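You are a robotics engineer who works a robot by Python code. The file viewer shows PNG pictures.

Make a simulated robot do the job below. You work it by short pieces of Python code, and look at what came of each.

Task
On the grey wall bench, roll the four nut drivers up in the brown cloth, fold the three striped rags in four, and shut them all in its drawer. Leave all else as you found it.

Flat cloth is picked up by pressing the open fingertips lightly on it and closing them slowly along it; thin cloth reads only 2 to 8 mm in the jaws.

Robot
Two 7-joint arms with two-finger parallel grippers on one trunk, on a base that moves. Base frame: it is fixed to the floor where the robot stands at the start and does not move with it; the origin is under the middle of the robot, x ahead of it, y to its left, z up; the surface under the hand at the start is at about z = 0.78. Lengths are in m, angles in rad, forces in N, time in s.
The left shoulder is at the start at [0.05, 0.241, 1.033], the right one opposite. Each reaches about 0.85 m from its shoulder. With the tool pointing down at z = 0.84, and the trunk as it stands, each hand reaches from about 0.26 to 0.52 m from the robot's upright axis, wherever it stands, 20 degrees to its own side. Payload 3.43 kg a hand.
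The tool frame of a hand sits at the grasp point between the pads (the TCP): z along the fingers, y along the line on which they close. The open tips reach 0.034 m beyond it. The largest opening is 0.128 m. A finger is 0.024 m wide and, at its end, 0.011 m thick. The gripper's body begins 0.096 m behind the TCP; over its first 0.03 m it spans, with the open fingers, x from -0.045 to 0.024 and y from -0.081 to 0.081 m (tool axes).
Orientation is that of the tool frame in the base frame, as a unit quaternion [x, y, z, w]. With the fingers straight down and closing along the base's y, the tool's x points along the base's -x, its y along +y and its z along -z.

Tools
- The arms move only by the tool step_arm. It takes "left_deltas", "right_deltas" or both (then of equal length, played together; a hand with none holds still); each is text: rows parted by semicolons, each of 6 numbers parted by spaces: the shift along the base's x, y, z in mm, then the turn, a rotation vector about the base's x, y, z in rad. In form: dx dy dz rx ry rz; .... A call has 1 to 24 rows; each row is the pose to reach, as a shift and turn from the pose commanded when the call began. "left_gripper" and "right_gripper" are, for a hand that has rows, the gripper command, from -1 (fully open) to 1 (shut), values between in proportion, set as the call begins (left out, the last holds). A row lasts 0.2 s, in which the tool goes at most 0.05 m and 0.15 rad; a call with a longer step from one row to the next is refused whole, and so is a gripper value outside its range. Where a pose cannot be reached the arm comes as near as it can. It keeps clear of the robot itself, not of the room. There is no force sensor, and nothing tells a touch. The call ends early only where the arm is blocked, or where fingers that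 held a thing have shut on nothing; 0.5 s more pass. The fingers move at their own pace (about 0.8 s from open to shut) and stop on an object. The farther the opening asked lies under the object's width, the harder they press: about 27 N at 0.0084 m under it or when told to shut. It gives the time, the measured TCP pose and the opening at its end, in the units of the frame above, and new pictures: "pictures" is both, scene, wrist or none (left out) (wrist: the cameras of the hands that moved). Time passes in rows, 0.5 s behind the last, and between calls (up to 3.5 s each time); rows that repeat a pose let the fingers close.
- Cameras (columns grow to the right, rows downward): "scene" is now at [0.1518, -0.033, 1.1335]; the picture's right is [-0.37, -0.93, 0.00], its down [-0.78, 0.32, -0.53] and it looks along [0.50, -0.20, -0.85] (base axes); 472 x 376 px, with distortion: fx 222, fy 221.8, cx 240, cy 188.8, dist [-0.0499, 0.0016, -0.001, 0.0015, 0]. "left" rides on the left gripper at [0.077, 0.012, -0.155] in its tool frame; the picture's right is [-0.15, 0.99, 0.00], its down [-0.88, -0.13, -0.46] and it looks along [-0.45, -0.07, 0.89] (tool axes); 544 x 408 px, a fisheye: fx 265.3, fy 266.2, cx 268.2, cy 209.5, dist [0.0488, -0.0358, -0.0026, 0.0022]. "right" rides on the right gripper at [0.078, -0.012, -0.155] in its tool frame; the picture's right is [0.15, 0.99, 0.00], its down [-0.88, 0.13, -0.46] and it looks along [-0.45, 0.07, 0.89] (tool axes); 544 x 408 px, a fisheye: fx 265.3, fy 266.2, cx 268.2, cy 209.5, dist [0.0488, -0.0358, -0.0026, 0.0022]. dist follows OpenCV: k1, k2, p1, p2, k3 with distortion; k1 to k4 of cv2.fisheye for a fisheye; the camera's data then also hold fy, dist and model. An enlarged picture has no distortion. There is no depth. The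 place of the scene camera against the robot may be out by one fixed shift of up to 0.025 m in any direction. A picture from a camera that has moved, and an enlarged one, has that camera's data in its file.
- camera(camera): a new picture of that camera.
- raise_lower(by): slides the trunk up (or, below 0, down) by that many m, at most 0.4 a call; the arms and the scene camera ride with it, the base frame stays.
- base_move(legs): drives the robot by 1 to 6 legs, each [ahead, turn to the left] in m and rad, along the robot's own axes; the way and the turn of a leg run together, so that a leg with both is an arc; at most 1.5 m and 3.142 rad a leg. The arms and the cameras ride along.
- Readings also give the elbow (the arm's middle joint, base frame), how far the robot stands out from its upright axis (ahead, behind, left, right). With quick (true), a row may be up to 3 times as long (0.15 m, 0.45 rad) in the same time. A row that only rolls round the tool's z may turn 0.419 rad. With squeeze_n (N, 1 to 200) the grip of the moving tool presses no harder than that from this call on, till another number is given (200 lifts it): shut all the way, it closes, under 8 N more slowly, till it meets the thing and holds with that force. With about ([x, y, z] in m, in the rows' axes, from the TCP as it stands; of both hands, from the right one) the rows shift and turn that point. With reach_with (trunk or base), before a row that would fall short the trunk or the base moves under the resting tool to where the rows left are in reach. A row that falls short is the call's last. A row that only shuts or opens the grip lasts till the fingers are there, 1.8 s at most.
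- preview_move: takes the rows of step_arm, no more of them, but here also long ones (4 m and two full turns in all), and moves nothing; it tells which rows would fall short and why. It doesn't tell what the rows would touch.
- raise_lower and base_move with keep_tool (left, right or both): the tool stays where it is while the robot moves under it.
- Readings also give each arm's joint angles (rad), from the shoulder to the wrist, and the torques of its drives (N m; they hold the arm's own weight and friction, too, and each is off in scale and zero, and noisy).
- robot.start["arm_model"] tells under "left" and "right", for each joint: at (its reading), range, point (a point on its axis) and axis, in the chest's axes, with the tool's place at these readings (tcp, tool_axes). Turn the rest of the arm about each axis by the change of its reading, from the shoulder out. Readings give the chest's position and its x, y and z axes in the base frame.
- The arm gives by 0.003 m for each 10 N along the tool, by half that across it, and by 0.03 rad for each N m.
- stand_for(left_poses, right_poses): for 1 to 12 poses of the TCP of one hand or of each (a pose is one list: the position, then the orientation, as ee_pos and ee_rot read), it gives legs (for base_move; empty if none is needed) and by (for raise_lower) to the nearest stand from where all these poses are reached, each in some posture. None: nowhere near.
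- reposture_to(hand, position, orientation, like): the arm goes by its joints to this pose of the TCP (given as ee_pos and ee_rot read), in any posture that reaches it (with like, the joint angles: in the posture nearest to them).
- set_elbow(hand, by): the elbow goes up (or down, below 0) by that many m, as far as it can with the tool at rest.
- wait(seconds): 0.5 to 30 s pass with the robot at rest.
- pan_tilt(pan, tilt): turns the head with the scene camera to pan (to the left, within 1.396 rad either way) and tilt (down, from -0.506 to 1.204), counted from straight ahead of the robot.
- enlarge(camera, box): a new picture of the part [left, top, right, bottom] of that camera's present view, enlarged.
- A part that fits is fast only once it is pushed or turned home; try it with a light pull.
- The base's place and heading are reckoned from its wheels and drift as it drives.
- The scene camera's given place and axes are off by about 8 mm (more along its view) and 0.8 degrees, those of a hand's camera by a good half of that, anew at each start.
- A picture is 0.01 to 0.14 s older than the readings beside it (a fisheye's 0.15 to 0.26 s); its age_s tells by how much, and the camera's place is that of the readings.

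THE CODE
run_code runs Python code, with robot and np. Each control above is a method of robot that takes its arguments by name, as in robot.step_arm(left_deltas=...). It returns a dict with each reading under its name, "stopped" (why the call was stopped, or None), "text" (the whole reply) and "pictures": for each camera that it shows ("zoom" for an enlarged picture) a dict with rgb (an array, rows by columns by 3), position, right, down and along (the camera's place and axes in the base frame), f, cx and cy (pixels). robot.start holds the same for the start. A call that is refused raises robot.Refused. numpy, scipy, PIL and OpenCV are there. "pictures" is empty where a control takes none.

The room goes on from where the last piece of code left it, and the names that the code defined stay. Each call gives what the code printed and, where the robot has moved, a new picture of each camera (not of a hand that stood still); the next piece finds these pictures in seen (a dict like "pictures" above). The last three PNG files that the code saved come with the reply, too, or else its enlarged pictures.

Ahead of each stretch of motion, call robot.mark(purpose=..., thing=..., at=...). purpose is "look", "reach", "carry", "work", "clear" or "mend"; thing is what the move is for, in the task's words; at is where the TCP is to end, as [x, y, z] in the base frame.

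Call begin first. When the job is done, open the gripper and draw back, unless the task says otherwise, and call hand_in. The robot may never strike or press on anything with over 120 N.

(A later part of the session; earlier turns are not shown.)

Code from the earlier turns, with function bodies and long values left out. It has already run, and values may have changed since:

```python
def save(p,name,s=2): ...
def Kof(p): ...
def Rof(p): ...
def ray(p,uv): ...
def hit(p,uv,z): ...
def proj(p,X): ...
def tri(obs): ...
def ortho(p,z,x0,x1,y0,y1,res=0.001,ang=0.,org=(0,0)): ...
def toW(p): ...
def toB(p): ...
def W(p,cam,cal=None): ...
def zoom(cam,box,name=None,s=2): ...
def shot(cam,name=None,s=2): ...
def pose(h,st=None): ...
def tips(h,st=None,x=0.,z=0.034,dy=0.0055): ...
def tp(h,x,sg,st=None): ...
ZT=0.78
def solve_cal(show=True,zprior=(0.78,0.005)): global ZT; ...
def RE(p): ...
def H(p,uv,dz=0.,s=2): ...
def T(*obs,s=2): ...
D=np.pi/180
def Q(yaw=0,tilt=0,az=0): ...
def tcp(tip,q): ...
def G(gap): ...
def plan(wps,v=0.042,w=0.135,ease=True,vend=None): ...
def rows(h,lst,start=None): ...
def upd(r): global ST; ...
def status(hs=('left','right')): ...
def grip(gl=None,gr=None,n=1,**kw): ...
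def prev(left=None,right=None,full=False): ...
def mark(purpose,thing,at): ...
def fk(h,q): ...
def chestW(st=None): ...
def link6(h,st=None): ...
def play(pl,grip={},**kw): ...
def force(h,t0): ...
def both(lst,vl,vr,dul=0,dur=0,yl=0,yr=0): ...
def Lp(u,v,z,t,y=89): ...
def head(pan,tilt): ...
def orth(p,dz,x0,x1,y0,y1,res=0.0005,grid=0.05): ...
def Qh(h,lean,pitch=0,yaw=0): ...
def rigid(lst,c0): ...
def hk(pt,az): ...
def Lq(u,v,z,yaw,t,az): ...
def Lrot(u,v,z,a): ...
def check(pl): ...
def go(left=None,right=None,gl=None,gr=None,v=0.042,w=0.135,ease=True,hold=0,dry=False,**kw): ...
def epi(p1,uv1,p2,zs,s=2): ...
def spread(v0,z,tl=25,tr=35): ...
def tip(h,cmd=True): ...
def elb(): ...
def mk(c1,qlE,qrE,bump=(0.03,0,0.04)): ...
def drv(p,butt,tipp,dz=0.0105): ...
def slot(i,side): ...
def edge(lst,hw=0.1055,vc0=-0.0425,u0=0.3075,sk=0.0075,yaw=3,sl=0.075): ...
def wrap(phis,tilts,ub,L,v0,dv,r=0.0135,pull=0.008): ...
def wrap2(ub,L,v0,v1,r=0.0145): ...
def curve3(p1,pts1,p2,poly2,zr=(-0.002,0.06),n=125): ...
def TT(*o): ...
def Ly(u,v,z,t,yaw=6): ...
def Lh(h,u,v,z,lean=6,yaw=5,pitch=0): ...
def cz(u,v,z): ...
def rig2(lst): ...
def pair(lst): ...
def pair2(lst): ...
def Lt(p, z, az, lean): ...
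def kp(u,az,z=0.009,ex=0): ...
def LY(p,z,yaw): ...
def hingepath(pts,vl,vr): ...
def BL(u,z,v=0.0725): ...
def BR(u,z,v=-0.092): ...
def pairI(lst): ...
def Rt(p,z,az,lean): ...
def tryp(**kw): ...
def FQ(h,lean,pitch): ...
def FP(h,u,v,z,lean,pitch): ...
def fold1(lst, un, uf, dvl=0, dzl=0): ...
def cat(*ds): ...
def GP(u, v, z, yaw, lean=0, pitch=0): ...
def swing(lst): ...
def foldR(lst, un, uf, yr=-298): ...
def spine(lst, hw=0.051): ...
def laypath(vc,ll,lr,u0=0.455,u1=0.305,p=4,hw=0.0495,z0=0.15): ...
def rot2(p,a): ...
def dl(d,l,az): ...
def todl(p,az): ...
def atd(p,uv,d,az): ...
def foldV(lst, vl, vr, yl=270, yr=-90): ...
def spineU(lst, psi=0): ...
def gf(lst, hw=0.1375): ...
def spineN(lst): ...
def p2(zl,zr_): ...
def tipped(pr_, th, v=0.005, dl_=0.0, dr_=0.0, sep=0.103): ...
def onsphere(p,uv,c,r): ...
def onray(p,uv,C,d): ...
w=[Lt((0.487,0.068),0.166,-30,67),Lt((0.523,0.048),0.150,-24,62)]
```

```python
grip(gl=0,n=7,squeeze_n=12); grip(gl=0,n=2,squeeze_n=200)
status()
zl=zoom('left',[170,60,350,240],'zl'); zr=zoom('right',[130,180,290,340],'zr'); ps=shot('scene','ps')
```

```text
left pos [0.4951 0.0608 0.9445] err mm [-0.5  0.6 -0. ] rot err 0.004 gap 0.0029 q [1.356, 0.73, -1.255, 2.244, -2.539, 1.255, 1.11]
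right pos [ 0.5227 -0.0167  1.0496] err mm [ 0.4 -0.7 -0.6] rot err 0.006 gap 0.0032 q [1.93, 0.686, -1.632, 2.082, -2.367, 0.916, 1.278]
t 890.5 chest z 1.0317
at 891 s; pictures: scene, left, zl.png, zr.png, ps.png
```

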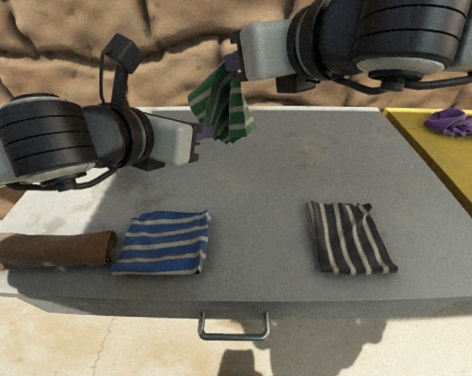

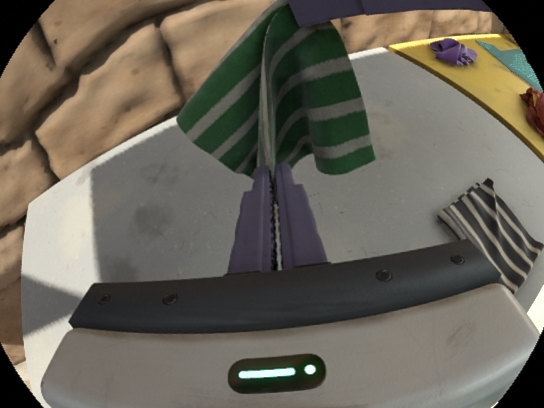

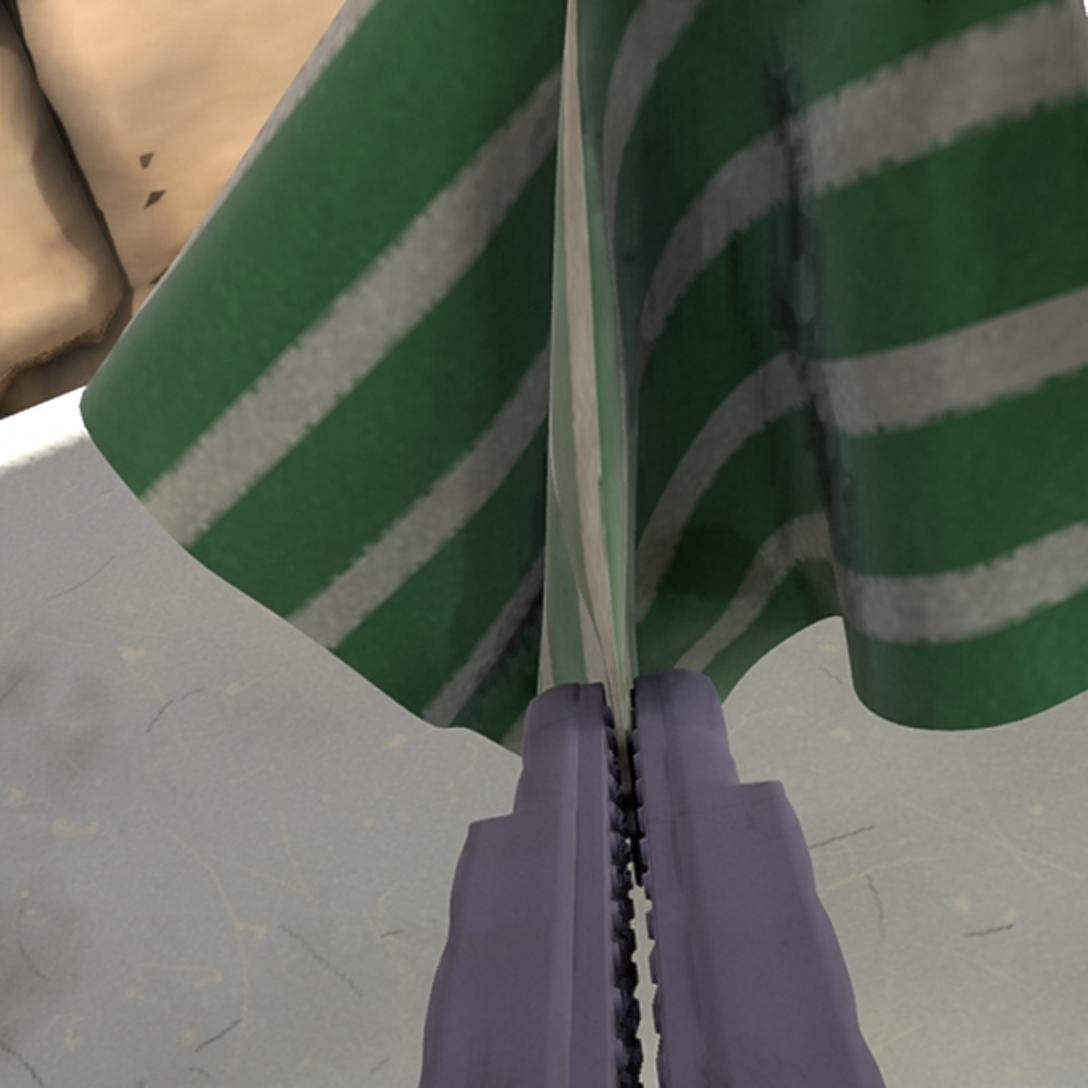

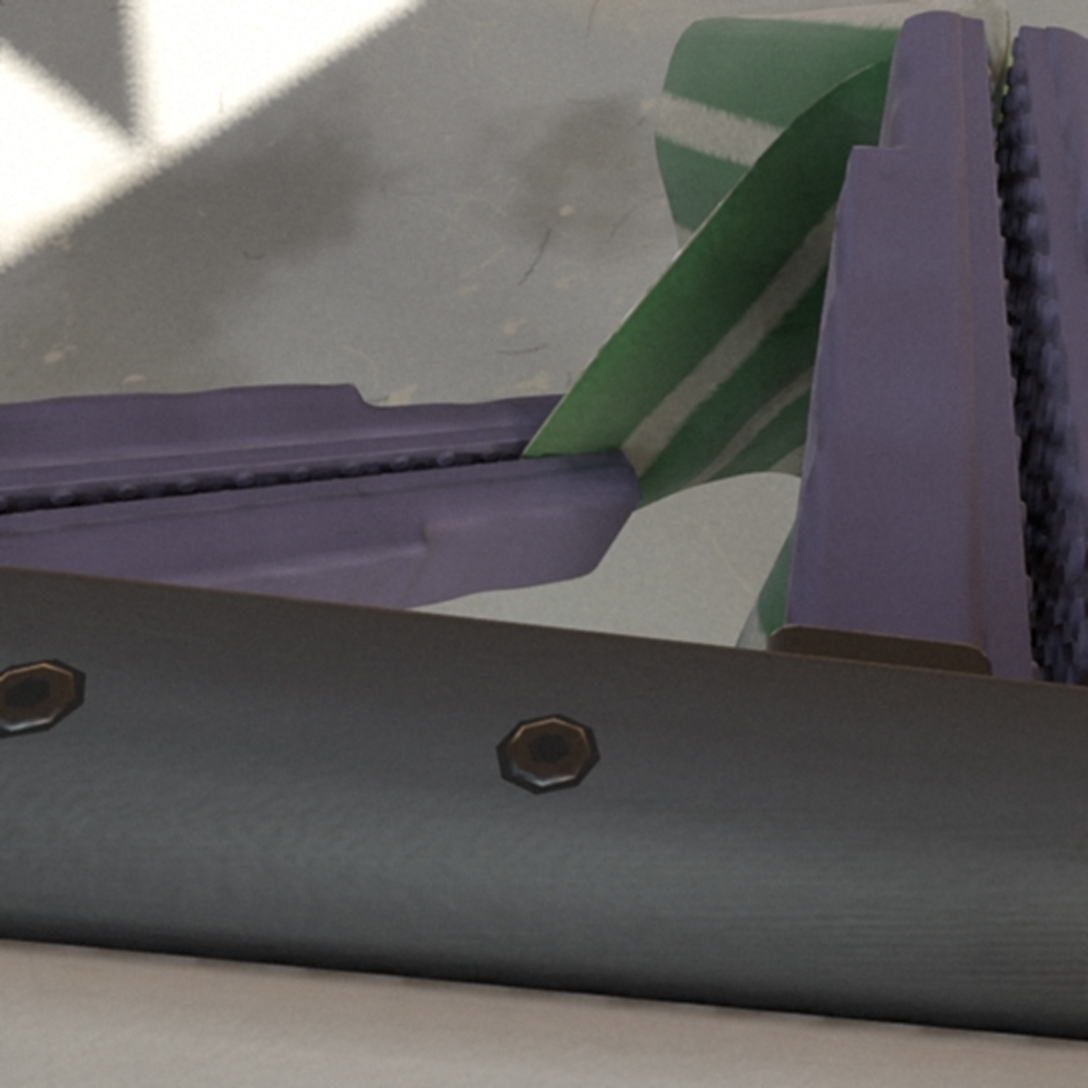

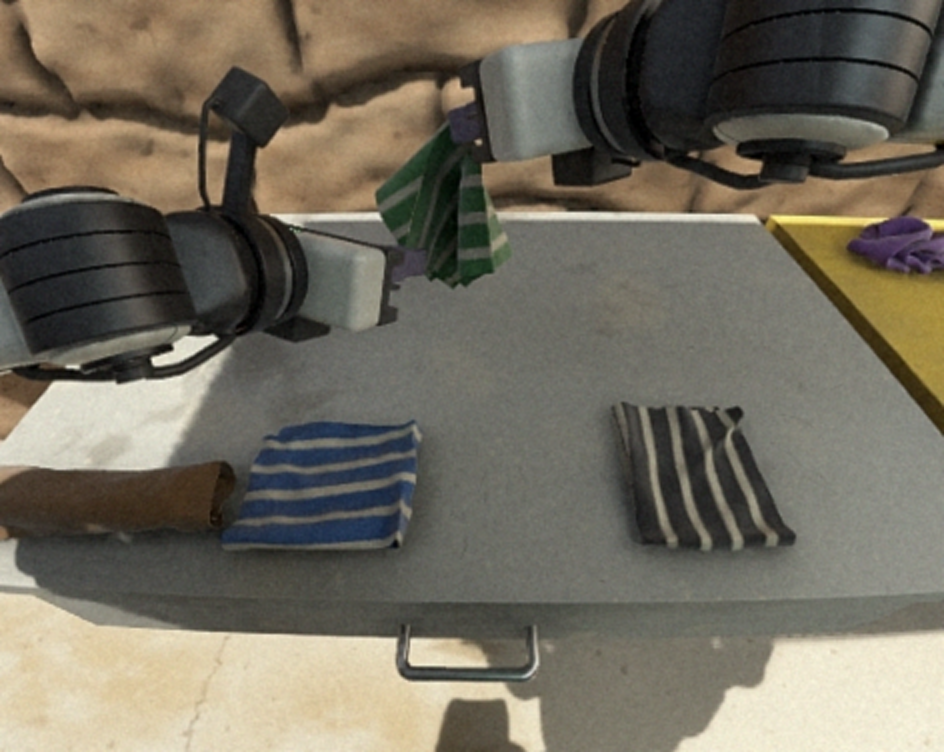

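```python
w1=[Lt((0.51,0.09),0.19,-45,45),Lq(0.52,0.125,0.26,115,15,-65)]
print(tryp(left=w1))
import itertools
for az,u,v in [(0,0.62,0.05),(15,0.62,0.08),(30,0.60,0.12),(20,0.58,0.10),(-15,0.62,0.05)]:
    for tl in (55,65):
        p=Lq(u,v,0.44,az,tl,az)
        mid=Lq((u+0.52)/2,(v+0.125)/2,0.35,55+az/2,25,az)
        c=np.array([u,v])-0.15*np.array([np.cos(az*D),np.sin(az*D)])
        r=[Rt((0.49,-0.04),0.27,28,70),Rt(c,0.18,az,65)]
        print(az,u,v,tl,'L',tryp(left=w1+[mid,p],v=0.048,w=0.148)[:130],'| R',tryp(right=r)[:100])
```

```text
OK
0 0.62 0.05 55 L OK | R right hand would fall short: row 8 (row 8: the arm would meet the other arm; short by 0.018 m and 0.
0 0.62 0.05 65 L OK | R right hand would fall short: row 8 (row 8: the arm would meet the other arm; short by 0.018 m and 0.
15 0.62 0.08 55 L OK | R OK
15 0.62 0.08 65 L OK | R OK
30 0.6 0.12 55 L OK | R OK
30 0.6 0.12 65 L OK | R OK
20 0.58 0.1 55 L OK | R OK
20 0.58 0.1 65 L OK | R OK
-15 0.62 0.05 55 L OK | R right hand would fall short: row 7, 8, 9 (row 7: the arm would meet the other arm; short by 0.021 m 
-15 0.62 0.05 65 L OK | R right hand would fall short: row 7, 8, 9 (row 7: the arm would meet the other arm; short by 0.021 m
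at 891 s; pictures: scene
```

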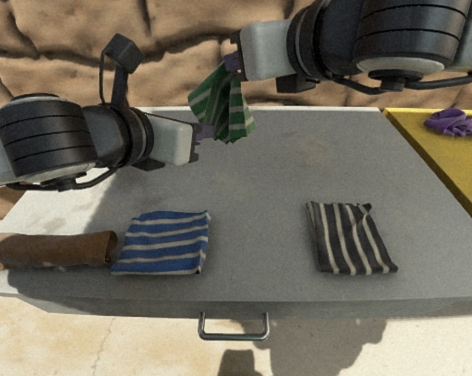

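```python
L=[Lt((0.515,0.09),0.235,-45,42),Lq(0.545,0.125,0.37,100,3,-65)]
Rr=[Rt((0.55,0.0),0.285,30,70),Rt((0.55,0.0),0.315,30,70)]
print(tryp(left=L,right=Rr))
mark('mend','green striped rag',L[-1][0])
go(left=L,right=Rr,v=0.04)
status()
pl=shot('left','pl'); ps=shot('scene','ps')
```

```text
left hand would fall short: row 11, 12 (row 11: joint 6 at its end (1 is at the shoulder); short by 0.018 m and 0.105 rad; the last pose is in reach with the trunk moved by 0.1 m; with reach_with the robot looks for a place from w
left hand would fall short: row 11, 12 (row 11: joint 6 at its end (1 is at the shoulder); short by 0.018 m and 0.105 rad; the last pose is in reach with the trunk moved by 0.1 m; with reach_with the robot looks for a place from which the rows are in reach)
Traceback (most recent call last):
  File "code363", line 5, in <module>
    go(left=L,right=Rr,v=0.04)
    ~~^^^^^^^^^^^^^^^^^^^^^^^^
  File "code77", line 12, in go
    if 'every row is in reach' not in t: print(t);raise RuntimeError('not in reach, nothing moved')
                                                  ^^^^^^^^^^^^^^^^^^^^^^^^^^^^^^^^^^^^^^^^^^^^^^^^^
RuntimeError: not in reach, nothing moved
at 891 s; pictures: scene
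```

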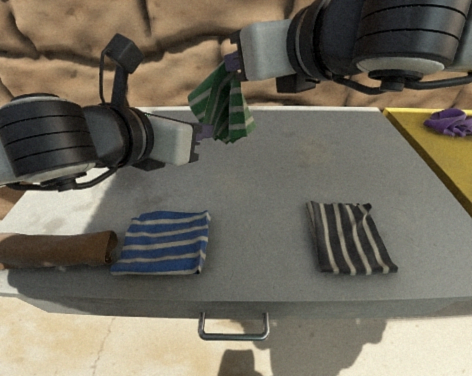

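```python
L=[Lt((0.515,0.09),0.235,-42,45),Lq(0.555,0.125,0.37,100,24,-8)]
print(tryp(left=L,right=Rr))
go(left=L,right=Rr,v=0.04)
status()
pl=shot('left','pl'); ps=shot('scene','ps')
```

```text
OK
left pos [0.5401 0.123  1.1771] err mm [-1.3 -3.9 -2.5] rot err 0.017 gap 0.0029 q [2.168, 0.23, -1.318, 0.874, -1.56, 1.88, -0.721]
right pos [ 0.5211 -0.0121  1.1094] err mm [-1.2  3.8  4.2] rot err 0.030 gap 0.0036 q [2.042, 0.668, -1.583, 2.004, -2.176, 0.904, 1.171]
t 893.2 chest z 1.0316
at 894 s; pictures: scene, right, left, pl.png, ps.png
```

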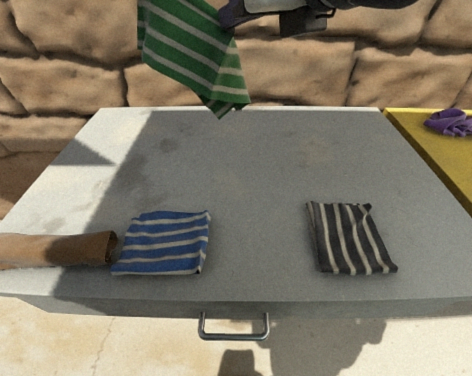

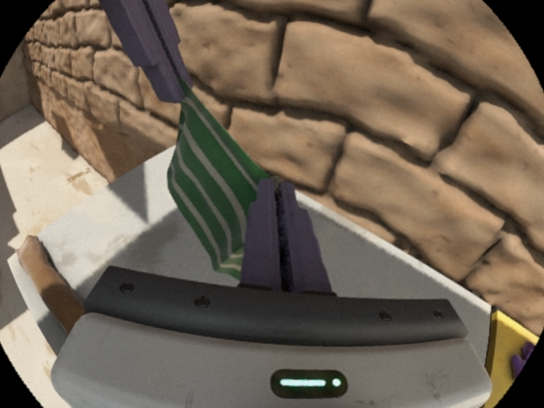

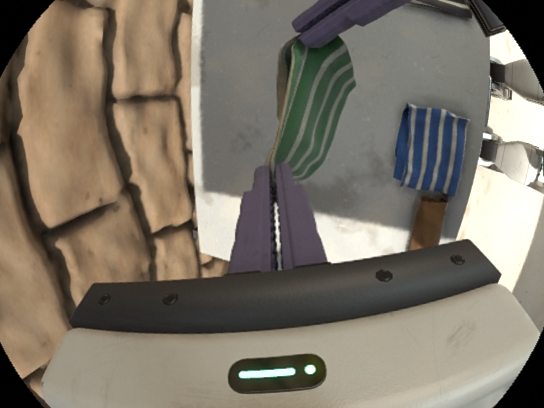

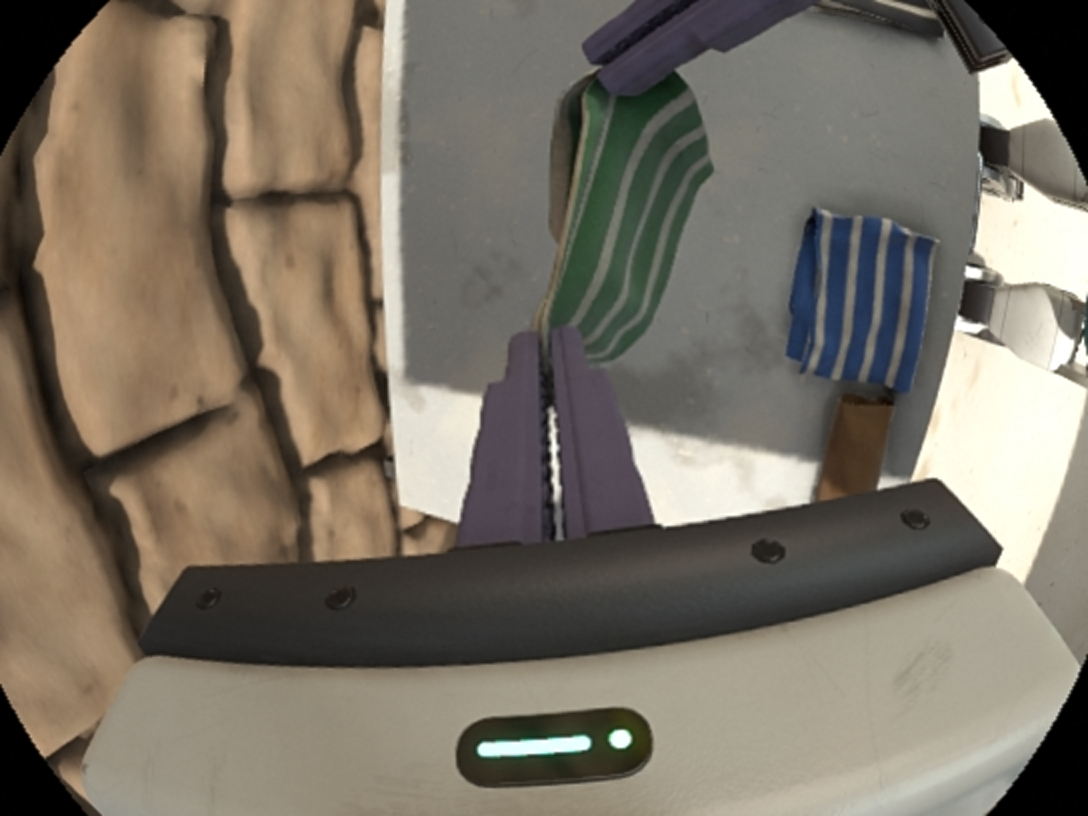

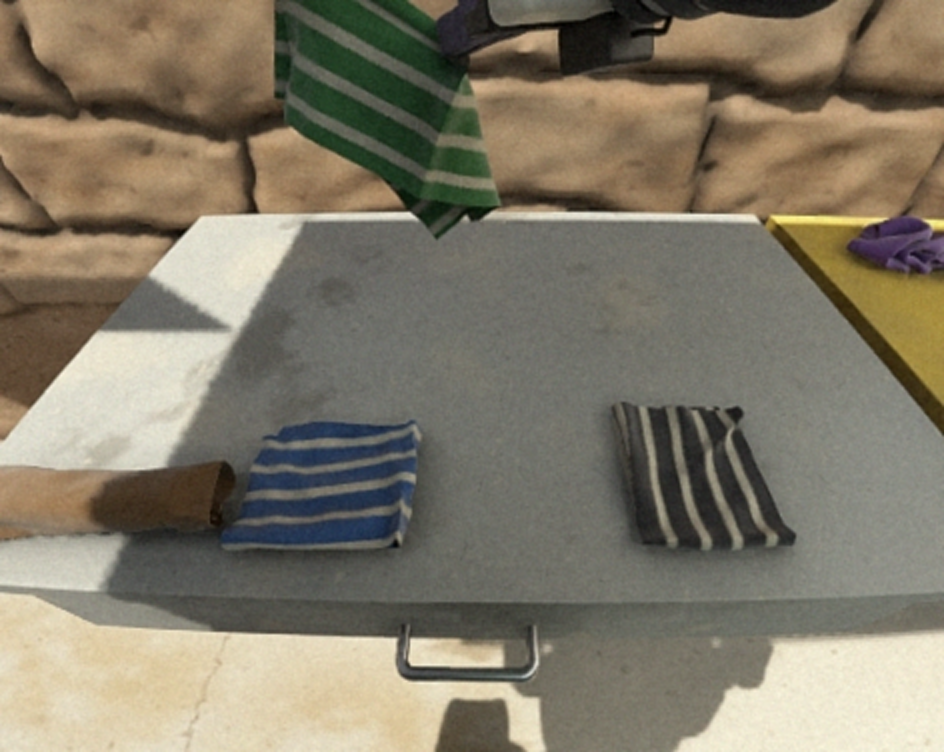

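```python
mark('mend','green striped rag',Rt((0.47,-0.06),0.33,30,70)[0])
grip(gr=0.035,n=2)
L=[Lq(0.565,0.13,0.38,95,26,-3),Lq(0.585,0.135,0.41,62,40,18),Lq(0.60,0.12,0.44,30,60,30)]
Rr=[Rt((0.50,-0.045),0.325,30,70),Rt((0.45,-0.08),0.27,30,68),Rt((0.42,-0.03),0.20,30,64)]
print(tryp(left=L,right=Rr))
go(left=L,right=Rr,v=0.04,w=0.12)
status(); elb()
robot.wait(seconds=1.0)
ps=head(0,0.6); ps=shot('scene','ps'); pl=shot('left','pl'); pr=shot('right','pr')
```

```text
right hand would fall short: row 11, 12, 13, 14 (row 11: joint 4 at its end (1 is at the shoulder); short by 0.009 m and 0.0 rad; the last pose is in reach with the trunk moved by -0.05 m; with reach_with the robot looks for a pla
right hand would fall short: row 12, 13, 14, 15 (row 12: joint 4 at its end (1 is at the shoulder); short by 0.015 m and 0.0 rad; the last pose is in reach with the trunk moved by -0.05 m; with reach_with the robot looks for a place from which the rows are in reach)
Traceback (most recent call last):
  File "code365", line 6, in <module>
    go(left=L,right=Rr,v=0.04,w=0.12)
    ~~^^^^^^^^^^^^^^^^^^^^^^^^^^^^^^^
  File "code77", line 12, in go
    if 'every row is in reach' not in t: print(t);raise RuntimeError('not in reach, nothing moved')
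                                                  ^^^^^^^^^^^^^^^^^^^^^^^^^^^^^^^^^^^^^^^^^^^^^^^^^
RuntimeError: not in reach, nothing moved
at 895 s; pictures: scene, right, left
```

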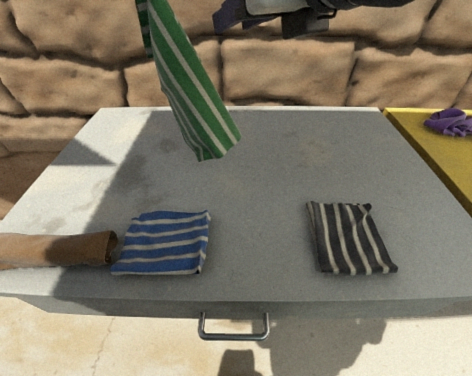

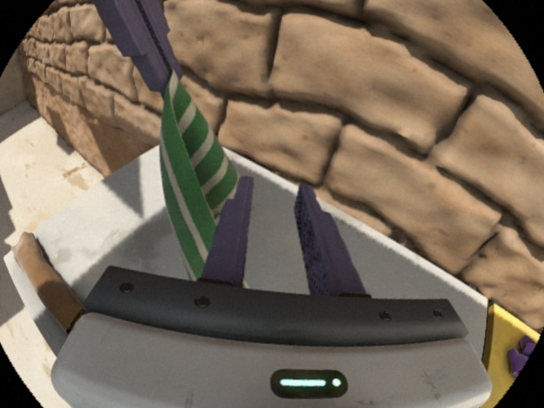

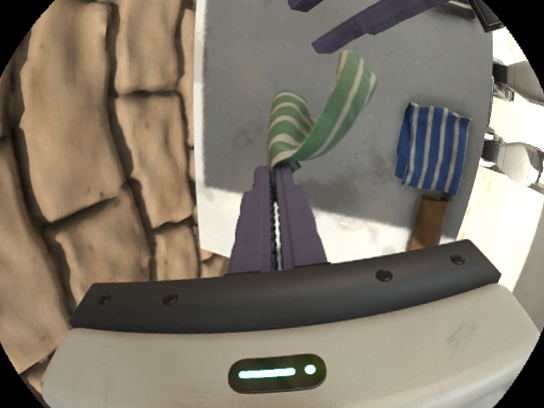

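```python
zl=zoom('left',[240,30,400,190],'zl'); zs=zoom('scene',[110,0,290,180],'zs')
status()
```

```text
left pos [0.541  0.1273 1.1792] err mm [-0.3  0.3 -0.4] rot err 0.006 gap 0.0029 q [2.173, 0.236, -1.319, 0.876, -1.567, 1.88, -0.716]
right pos [ 0.5229 -0.0166  1.1052] err mm [ 0.6 -0.6 -0. ] rot err 0.005 gap 0.0346 q [2.049, 0.665, -1.588, 1.997, -2.154, 0.925, 1.159]
t 895.1 chest z 1.0316
at 900 s; pictures: zl.png, zs.png
```

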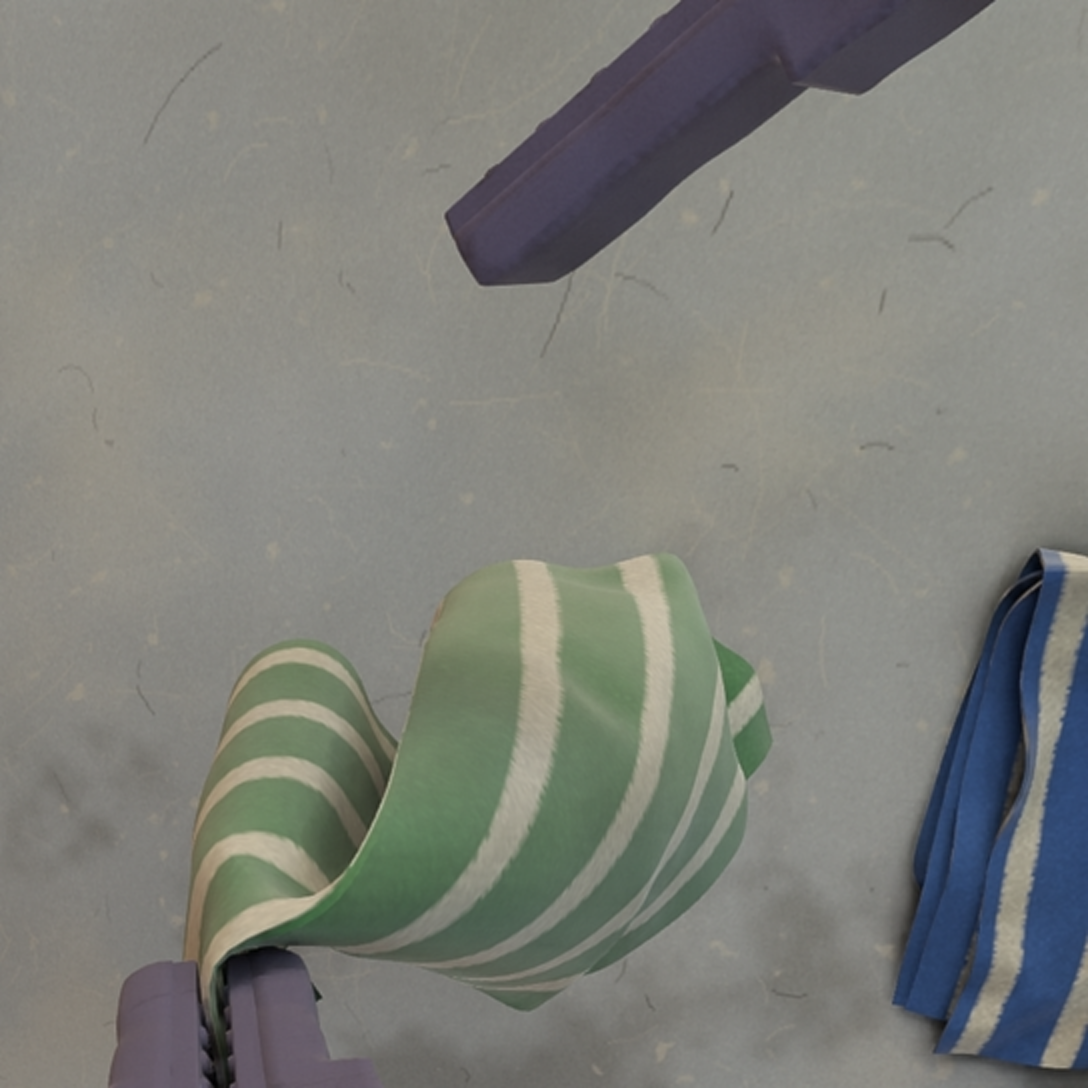

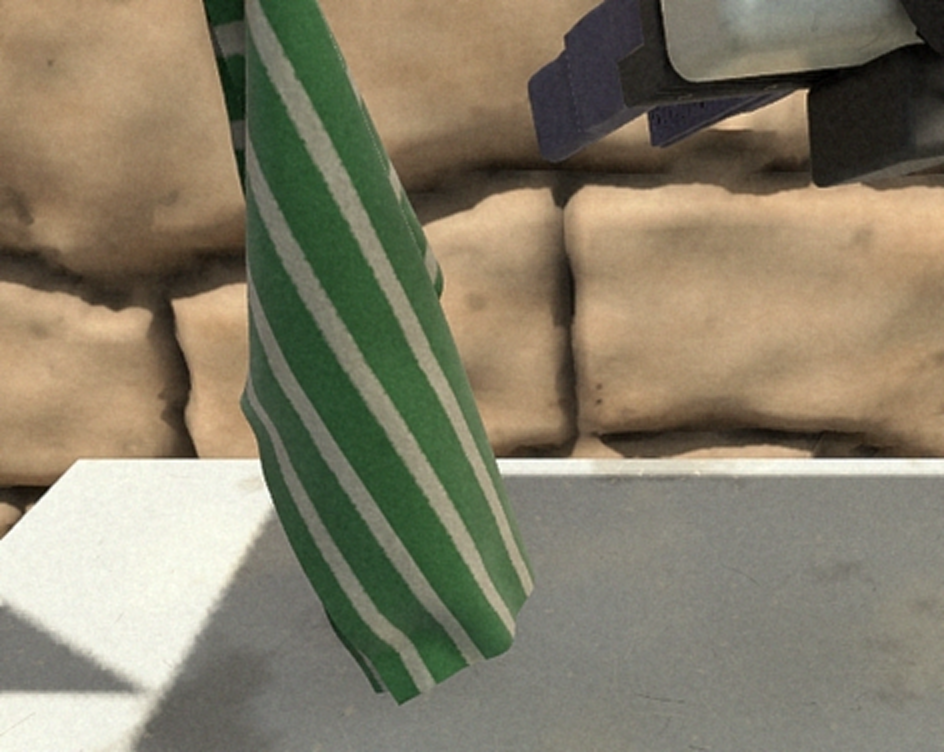

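```python
L=[Lq(0.57,0.135,0.385,92,27,0),Lq(0.595,0.145,0.41,62,40,20),Lq(0.615,0.14,0.44,35,60,35)]
Rr=[Rt((0.52,-0.05),0.315,30,68),Rt((0.48,-0.08),0.25,32,64),Rt((0.455,-0.03),0.19,38,60)]
t=tryp(left=L,right=Rr,v=0.04,w=0.12);print(t)
if t=='OK':
    mark('mend','green striped rag',L[-1][0])
    go(left=L,right=Rr,v=0.04,w=0.12,gr=0.045)
    status(); elb()
    ps=head(0,0.62); robot.wait(seconds=1.0); ps=shot('scene','ps'); pl=shot('left','pl'); pr=shot('right','pr')
```

```text
OK
left pos [0.591  0.1235 1.2355] err mm [ 0.1  0.4 -0.1] rot err 0.005 gap 0.0029 q [2.309, 0.007, -1.707, 0.901, -1.976, 1.745, -1.876]
right pos [ 0.4322 -0.0489  0.9846] err mm [ 0.4 -0.8 -1. ] rot err 0.003 gap 0.0454 q [1.95, 0.904, -1.681, 2.367, -2.178, 0.887, 1.138]
t 906.3 chest z 1.0316
elbows [0.2523 0.2257 1.238 ] [ 0.2148 -0.471   1.106 ]
at 909 s; pictures: scene, right, left, ps.png, pl.png, pr.png
```

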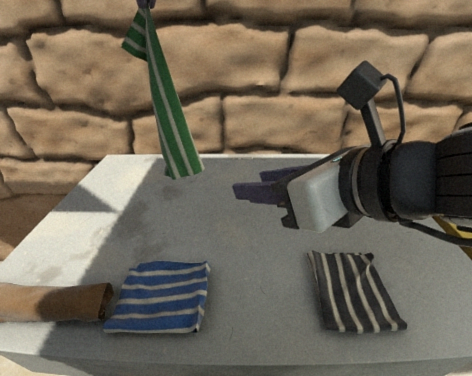

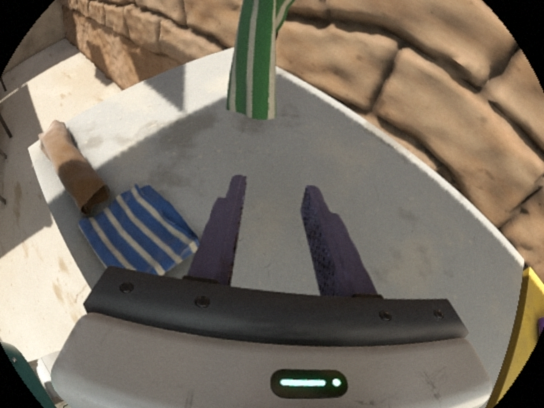

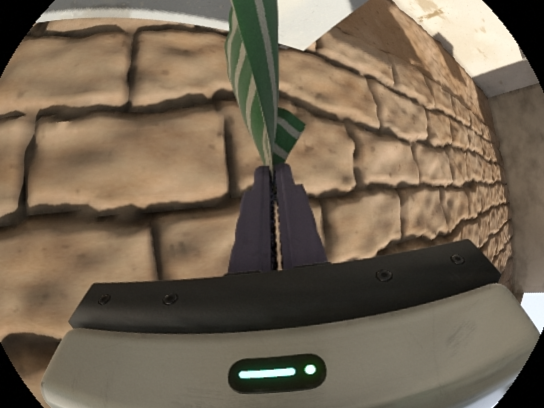

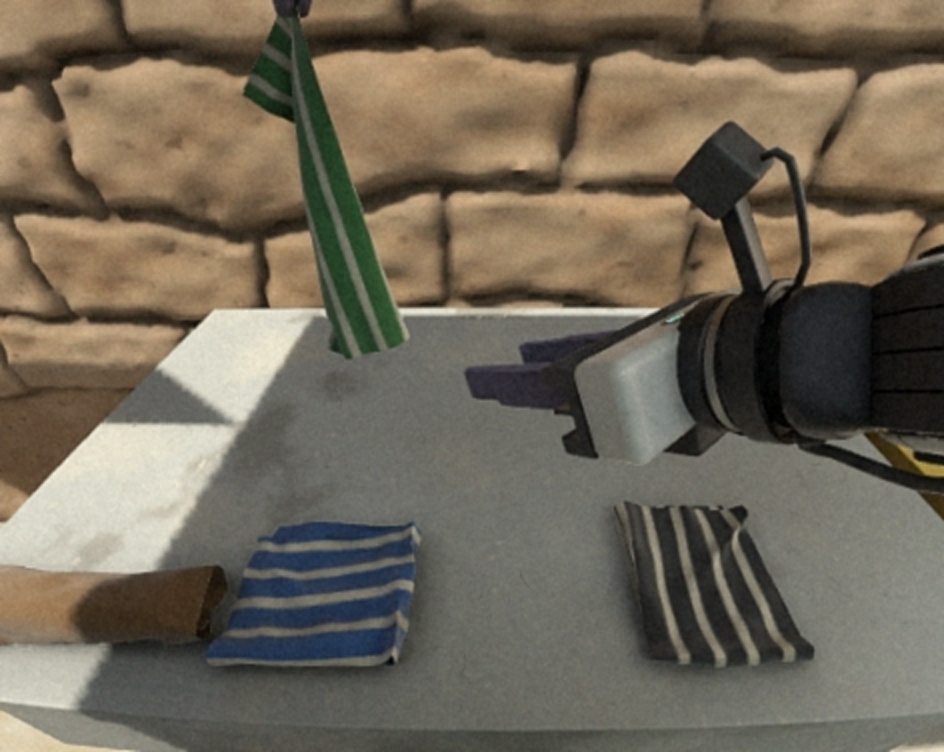

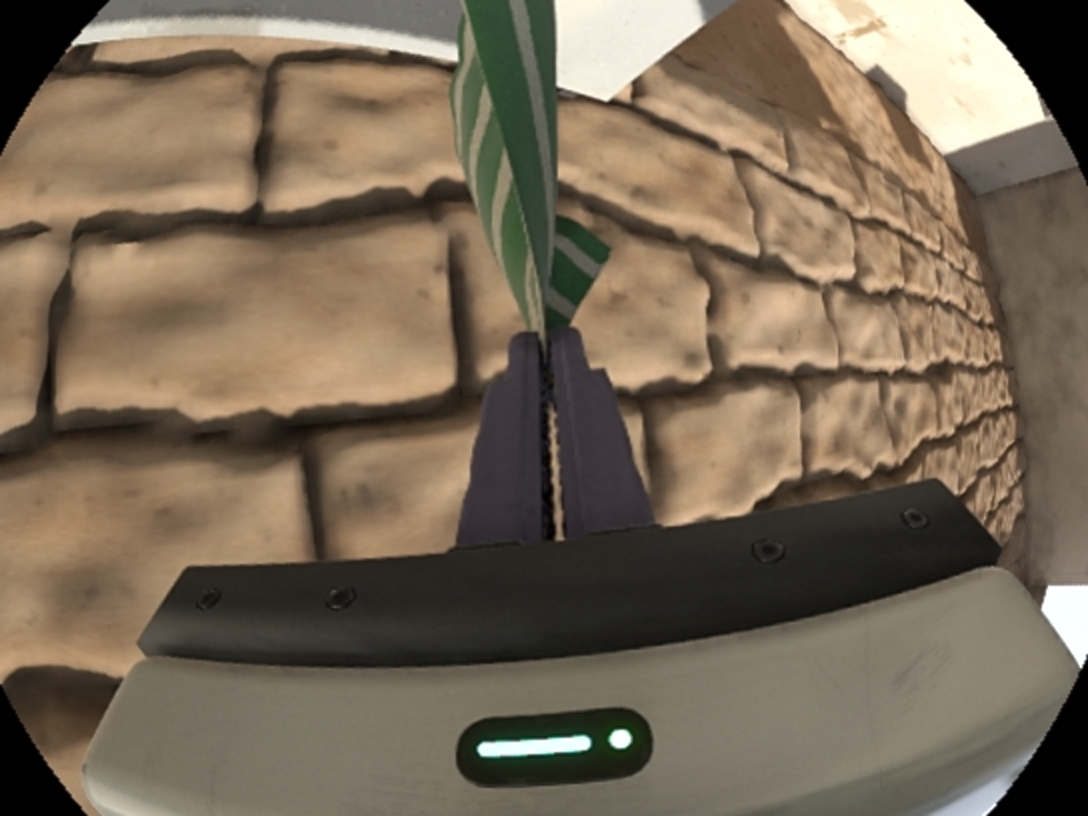

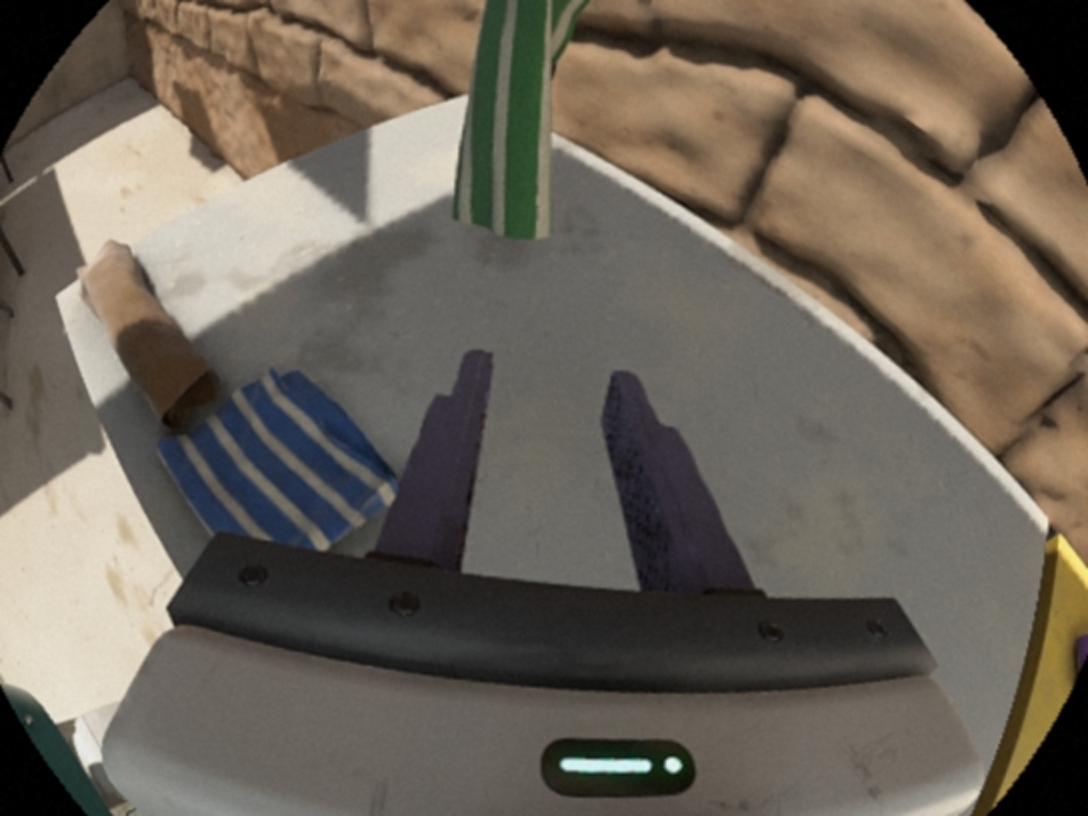

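```python
zr=zoom('right',[190,0,320,130],'zr'); zs=zoom('scene',[70,0,260,190],'zs'); zl=zoom('left',[170,0,350,180],'zl')
```

```text
at 909 s; pictures: zr.png, zs.png, zl.png
```

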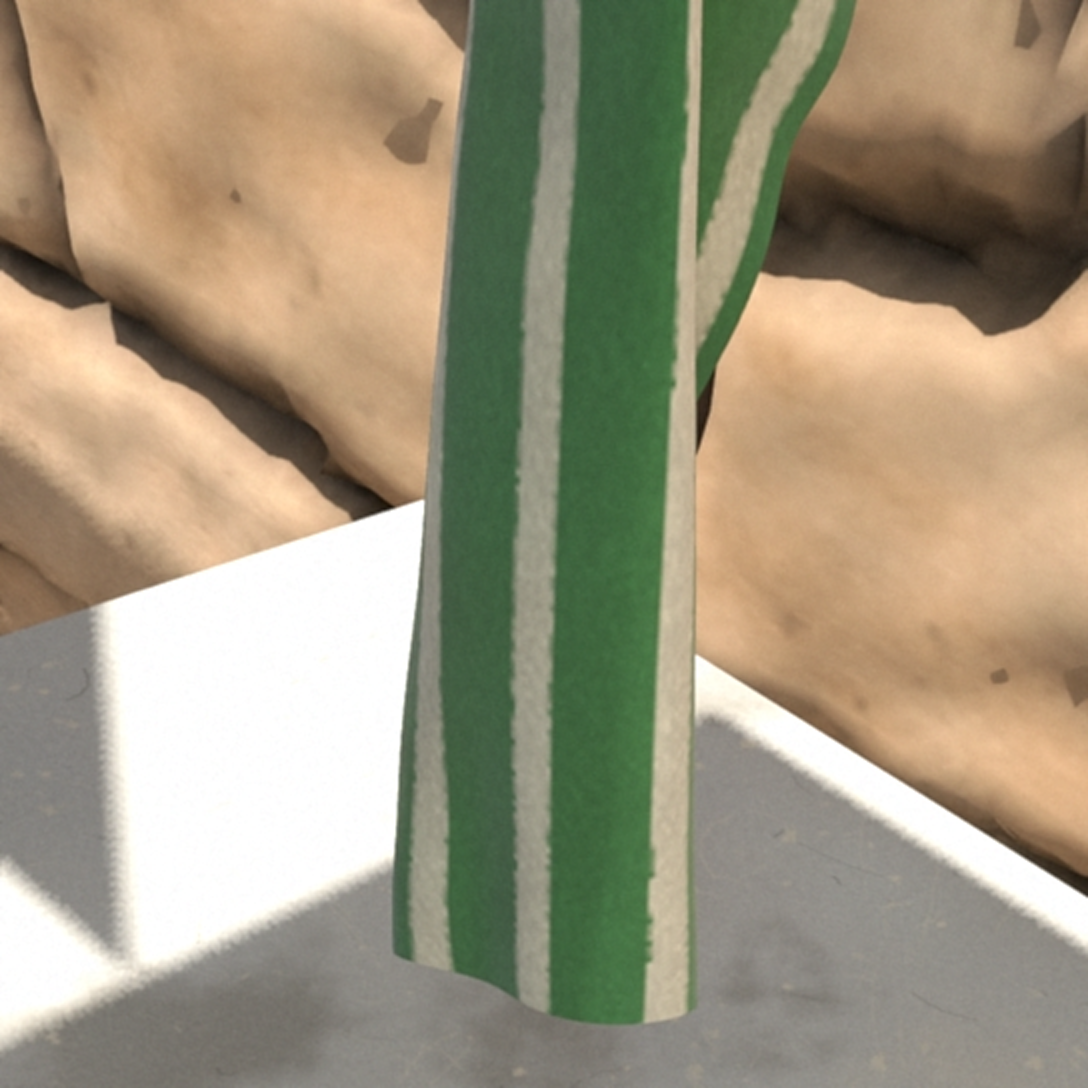

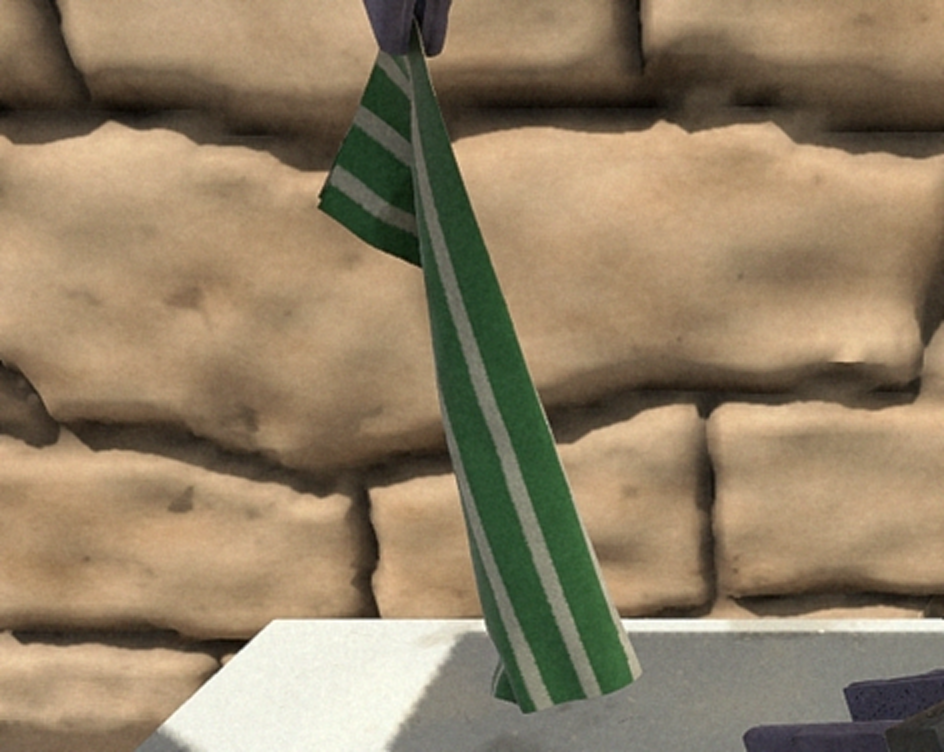

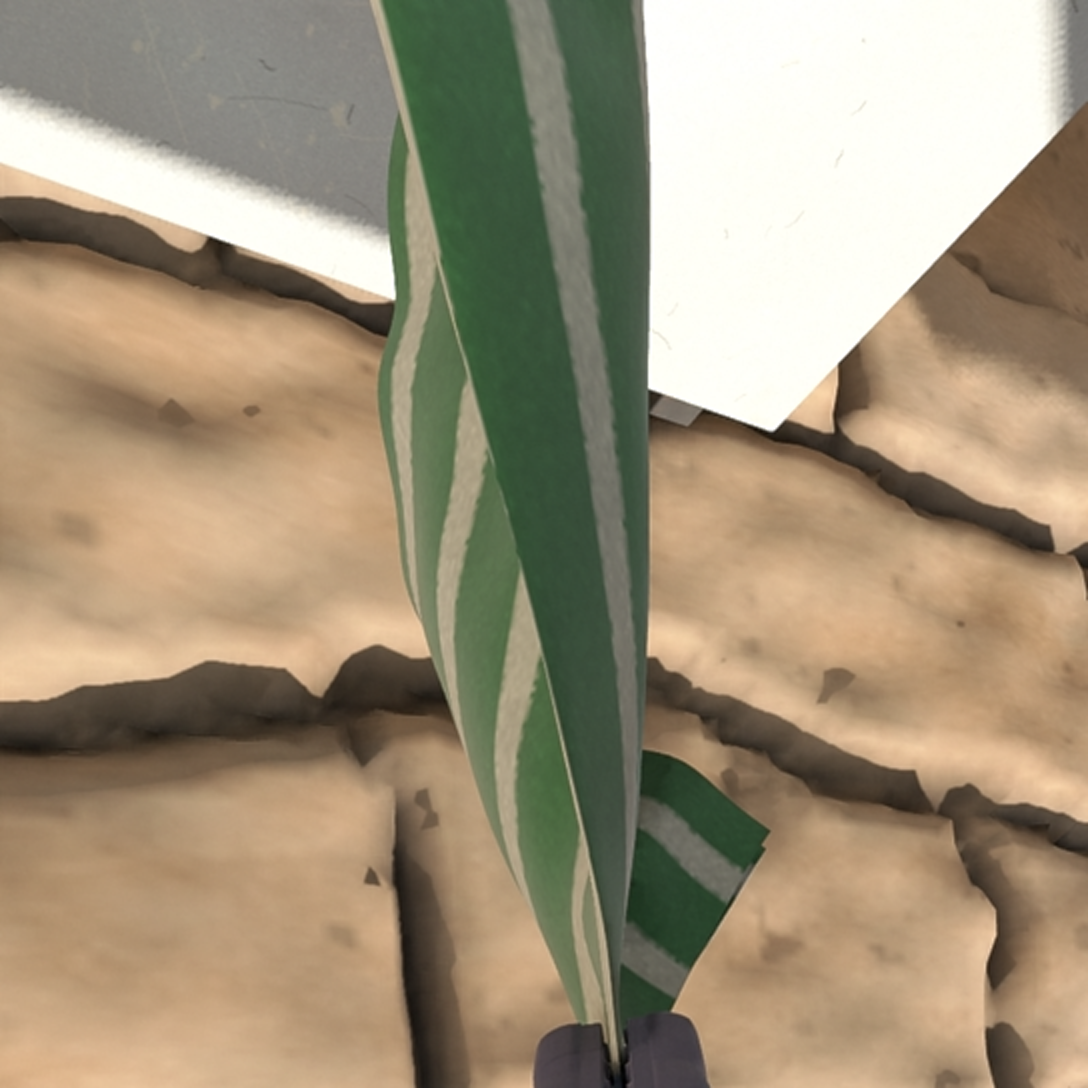

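```python
S5=TT((zr,(668,1018)),(zs,(634,677)));S4=TT((zr,(535,1008)),(zs,(591,697)));S3=TT((zr,(432,964)),(zs,(540,708)))
print(S5,S4,S3,sep='\n')
A=tip('left')-[0,0,ZT];print(A,np.linalg.norm(S5[0]-A))
print('scene cam',np.round(zs['position'],3),'right cam',np.round(zr['position'],3))
zs2=zoom('scene',[155,140,215,190],'zs2')
```

```text
(array([0.5735, 0.0674, 0.1464]), array([0.6, 0.6]))
(array([0.5559, 0.0898, 0.1437]), array([0.8, 0.8]))
(array([0.5543, 0.1197, 0.1375]), array([0.7, 0.7]))
[0.615 0.14  0.44 ] 0.3052768743288623
scene cam [ 0.162 -0.014  1.173] right cam [ 0.346 -0.093  1.134]
at 909 s; pictures: zs2.png
```

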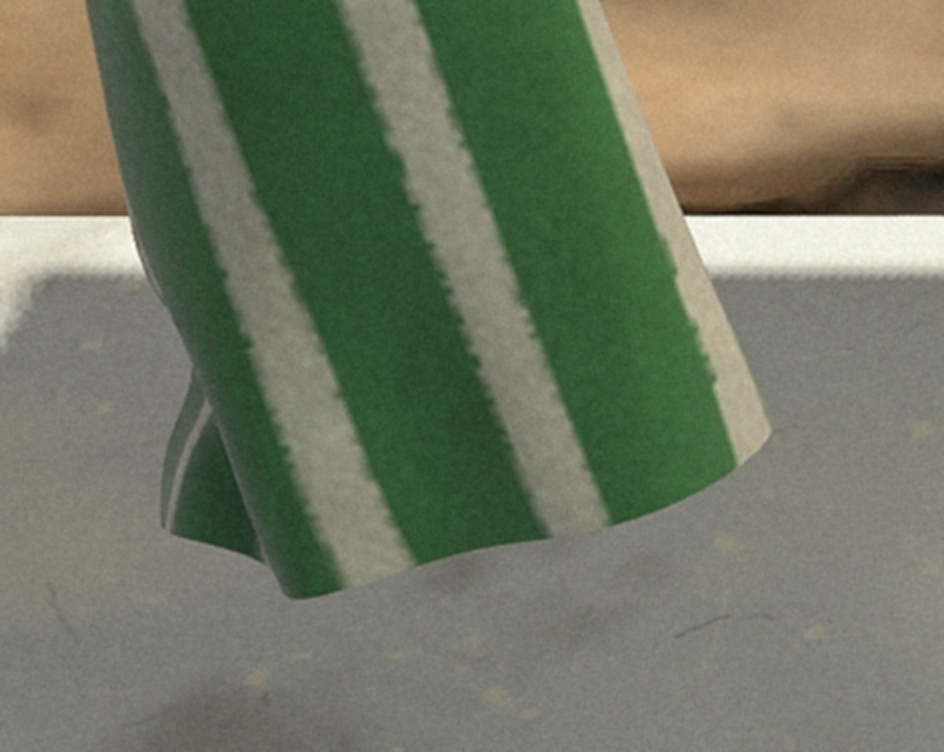

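```python
for az,tl in [(88,70),(80,70),(88,62),(75,66)]:
    a=np.array([np.cos(az*D),np.sin(az*D)])
    w=[Rt((0.52,-0.015),0.18,(38+az)/2+5,(60+tl)/2),Rt(np.array([0.5735,0.0674])-0.028*a,0.168,az,tl),Rt((0.571,0.089),0.152,az,tl)]
    print(az,tl,tryp(right=w))
```

```text
88 70 OK
80 70 OK
88 62 OK
75 66 OK
at 909 s; pictures: scene
```

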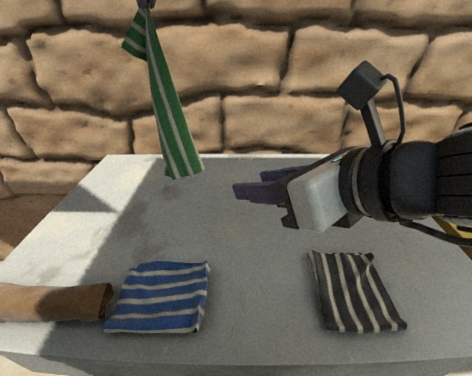

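```python
az,tl=88,70;a=np.array([np.cos(az*D),np.sin(az*D)])
w=[Rt((0.52,-0.015),0.18,68,65),Rt(np.array([0.5735,0.0674])-0.028*a,0.168,az,tl)]
mark('mend','green striped rag',Rt((0.571,0.089),0.152,az,tl)[0])
go(right=w,gr=0.055)
status(['right'])
zr=zoom('right',[190,40,350,200],'zr'); zs=zoom('scene',[140,110,260,210],'zs')
```

```text
right pos [0.5716 0.0069 0.9582] err mm [ 0.2 -0.5 -0. ] rot err 0.007 gap 0.0554 q [1.447, 0.466, -1.297, 1.073, -0.693, 1.065, -1.194]
t 910.9 chest z 1.0317
at 911 s; pictures: scene, right, zr.png, zs.png
```

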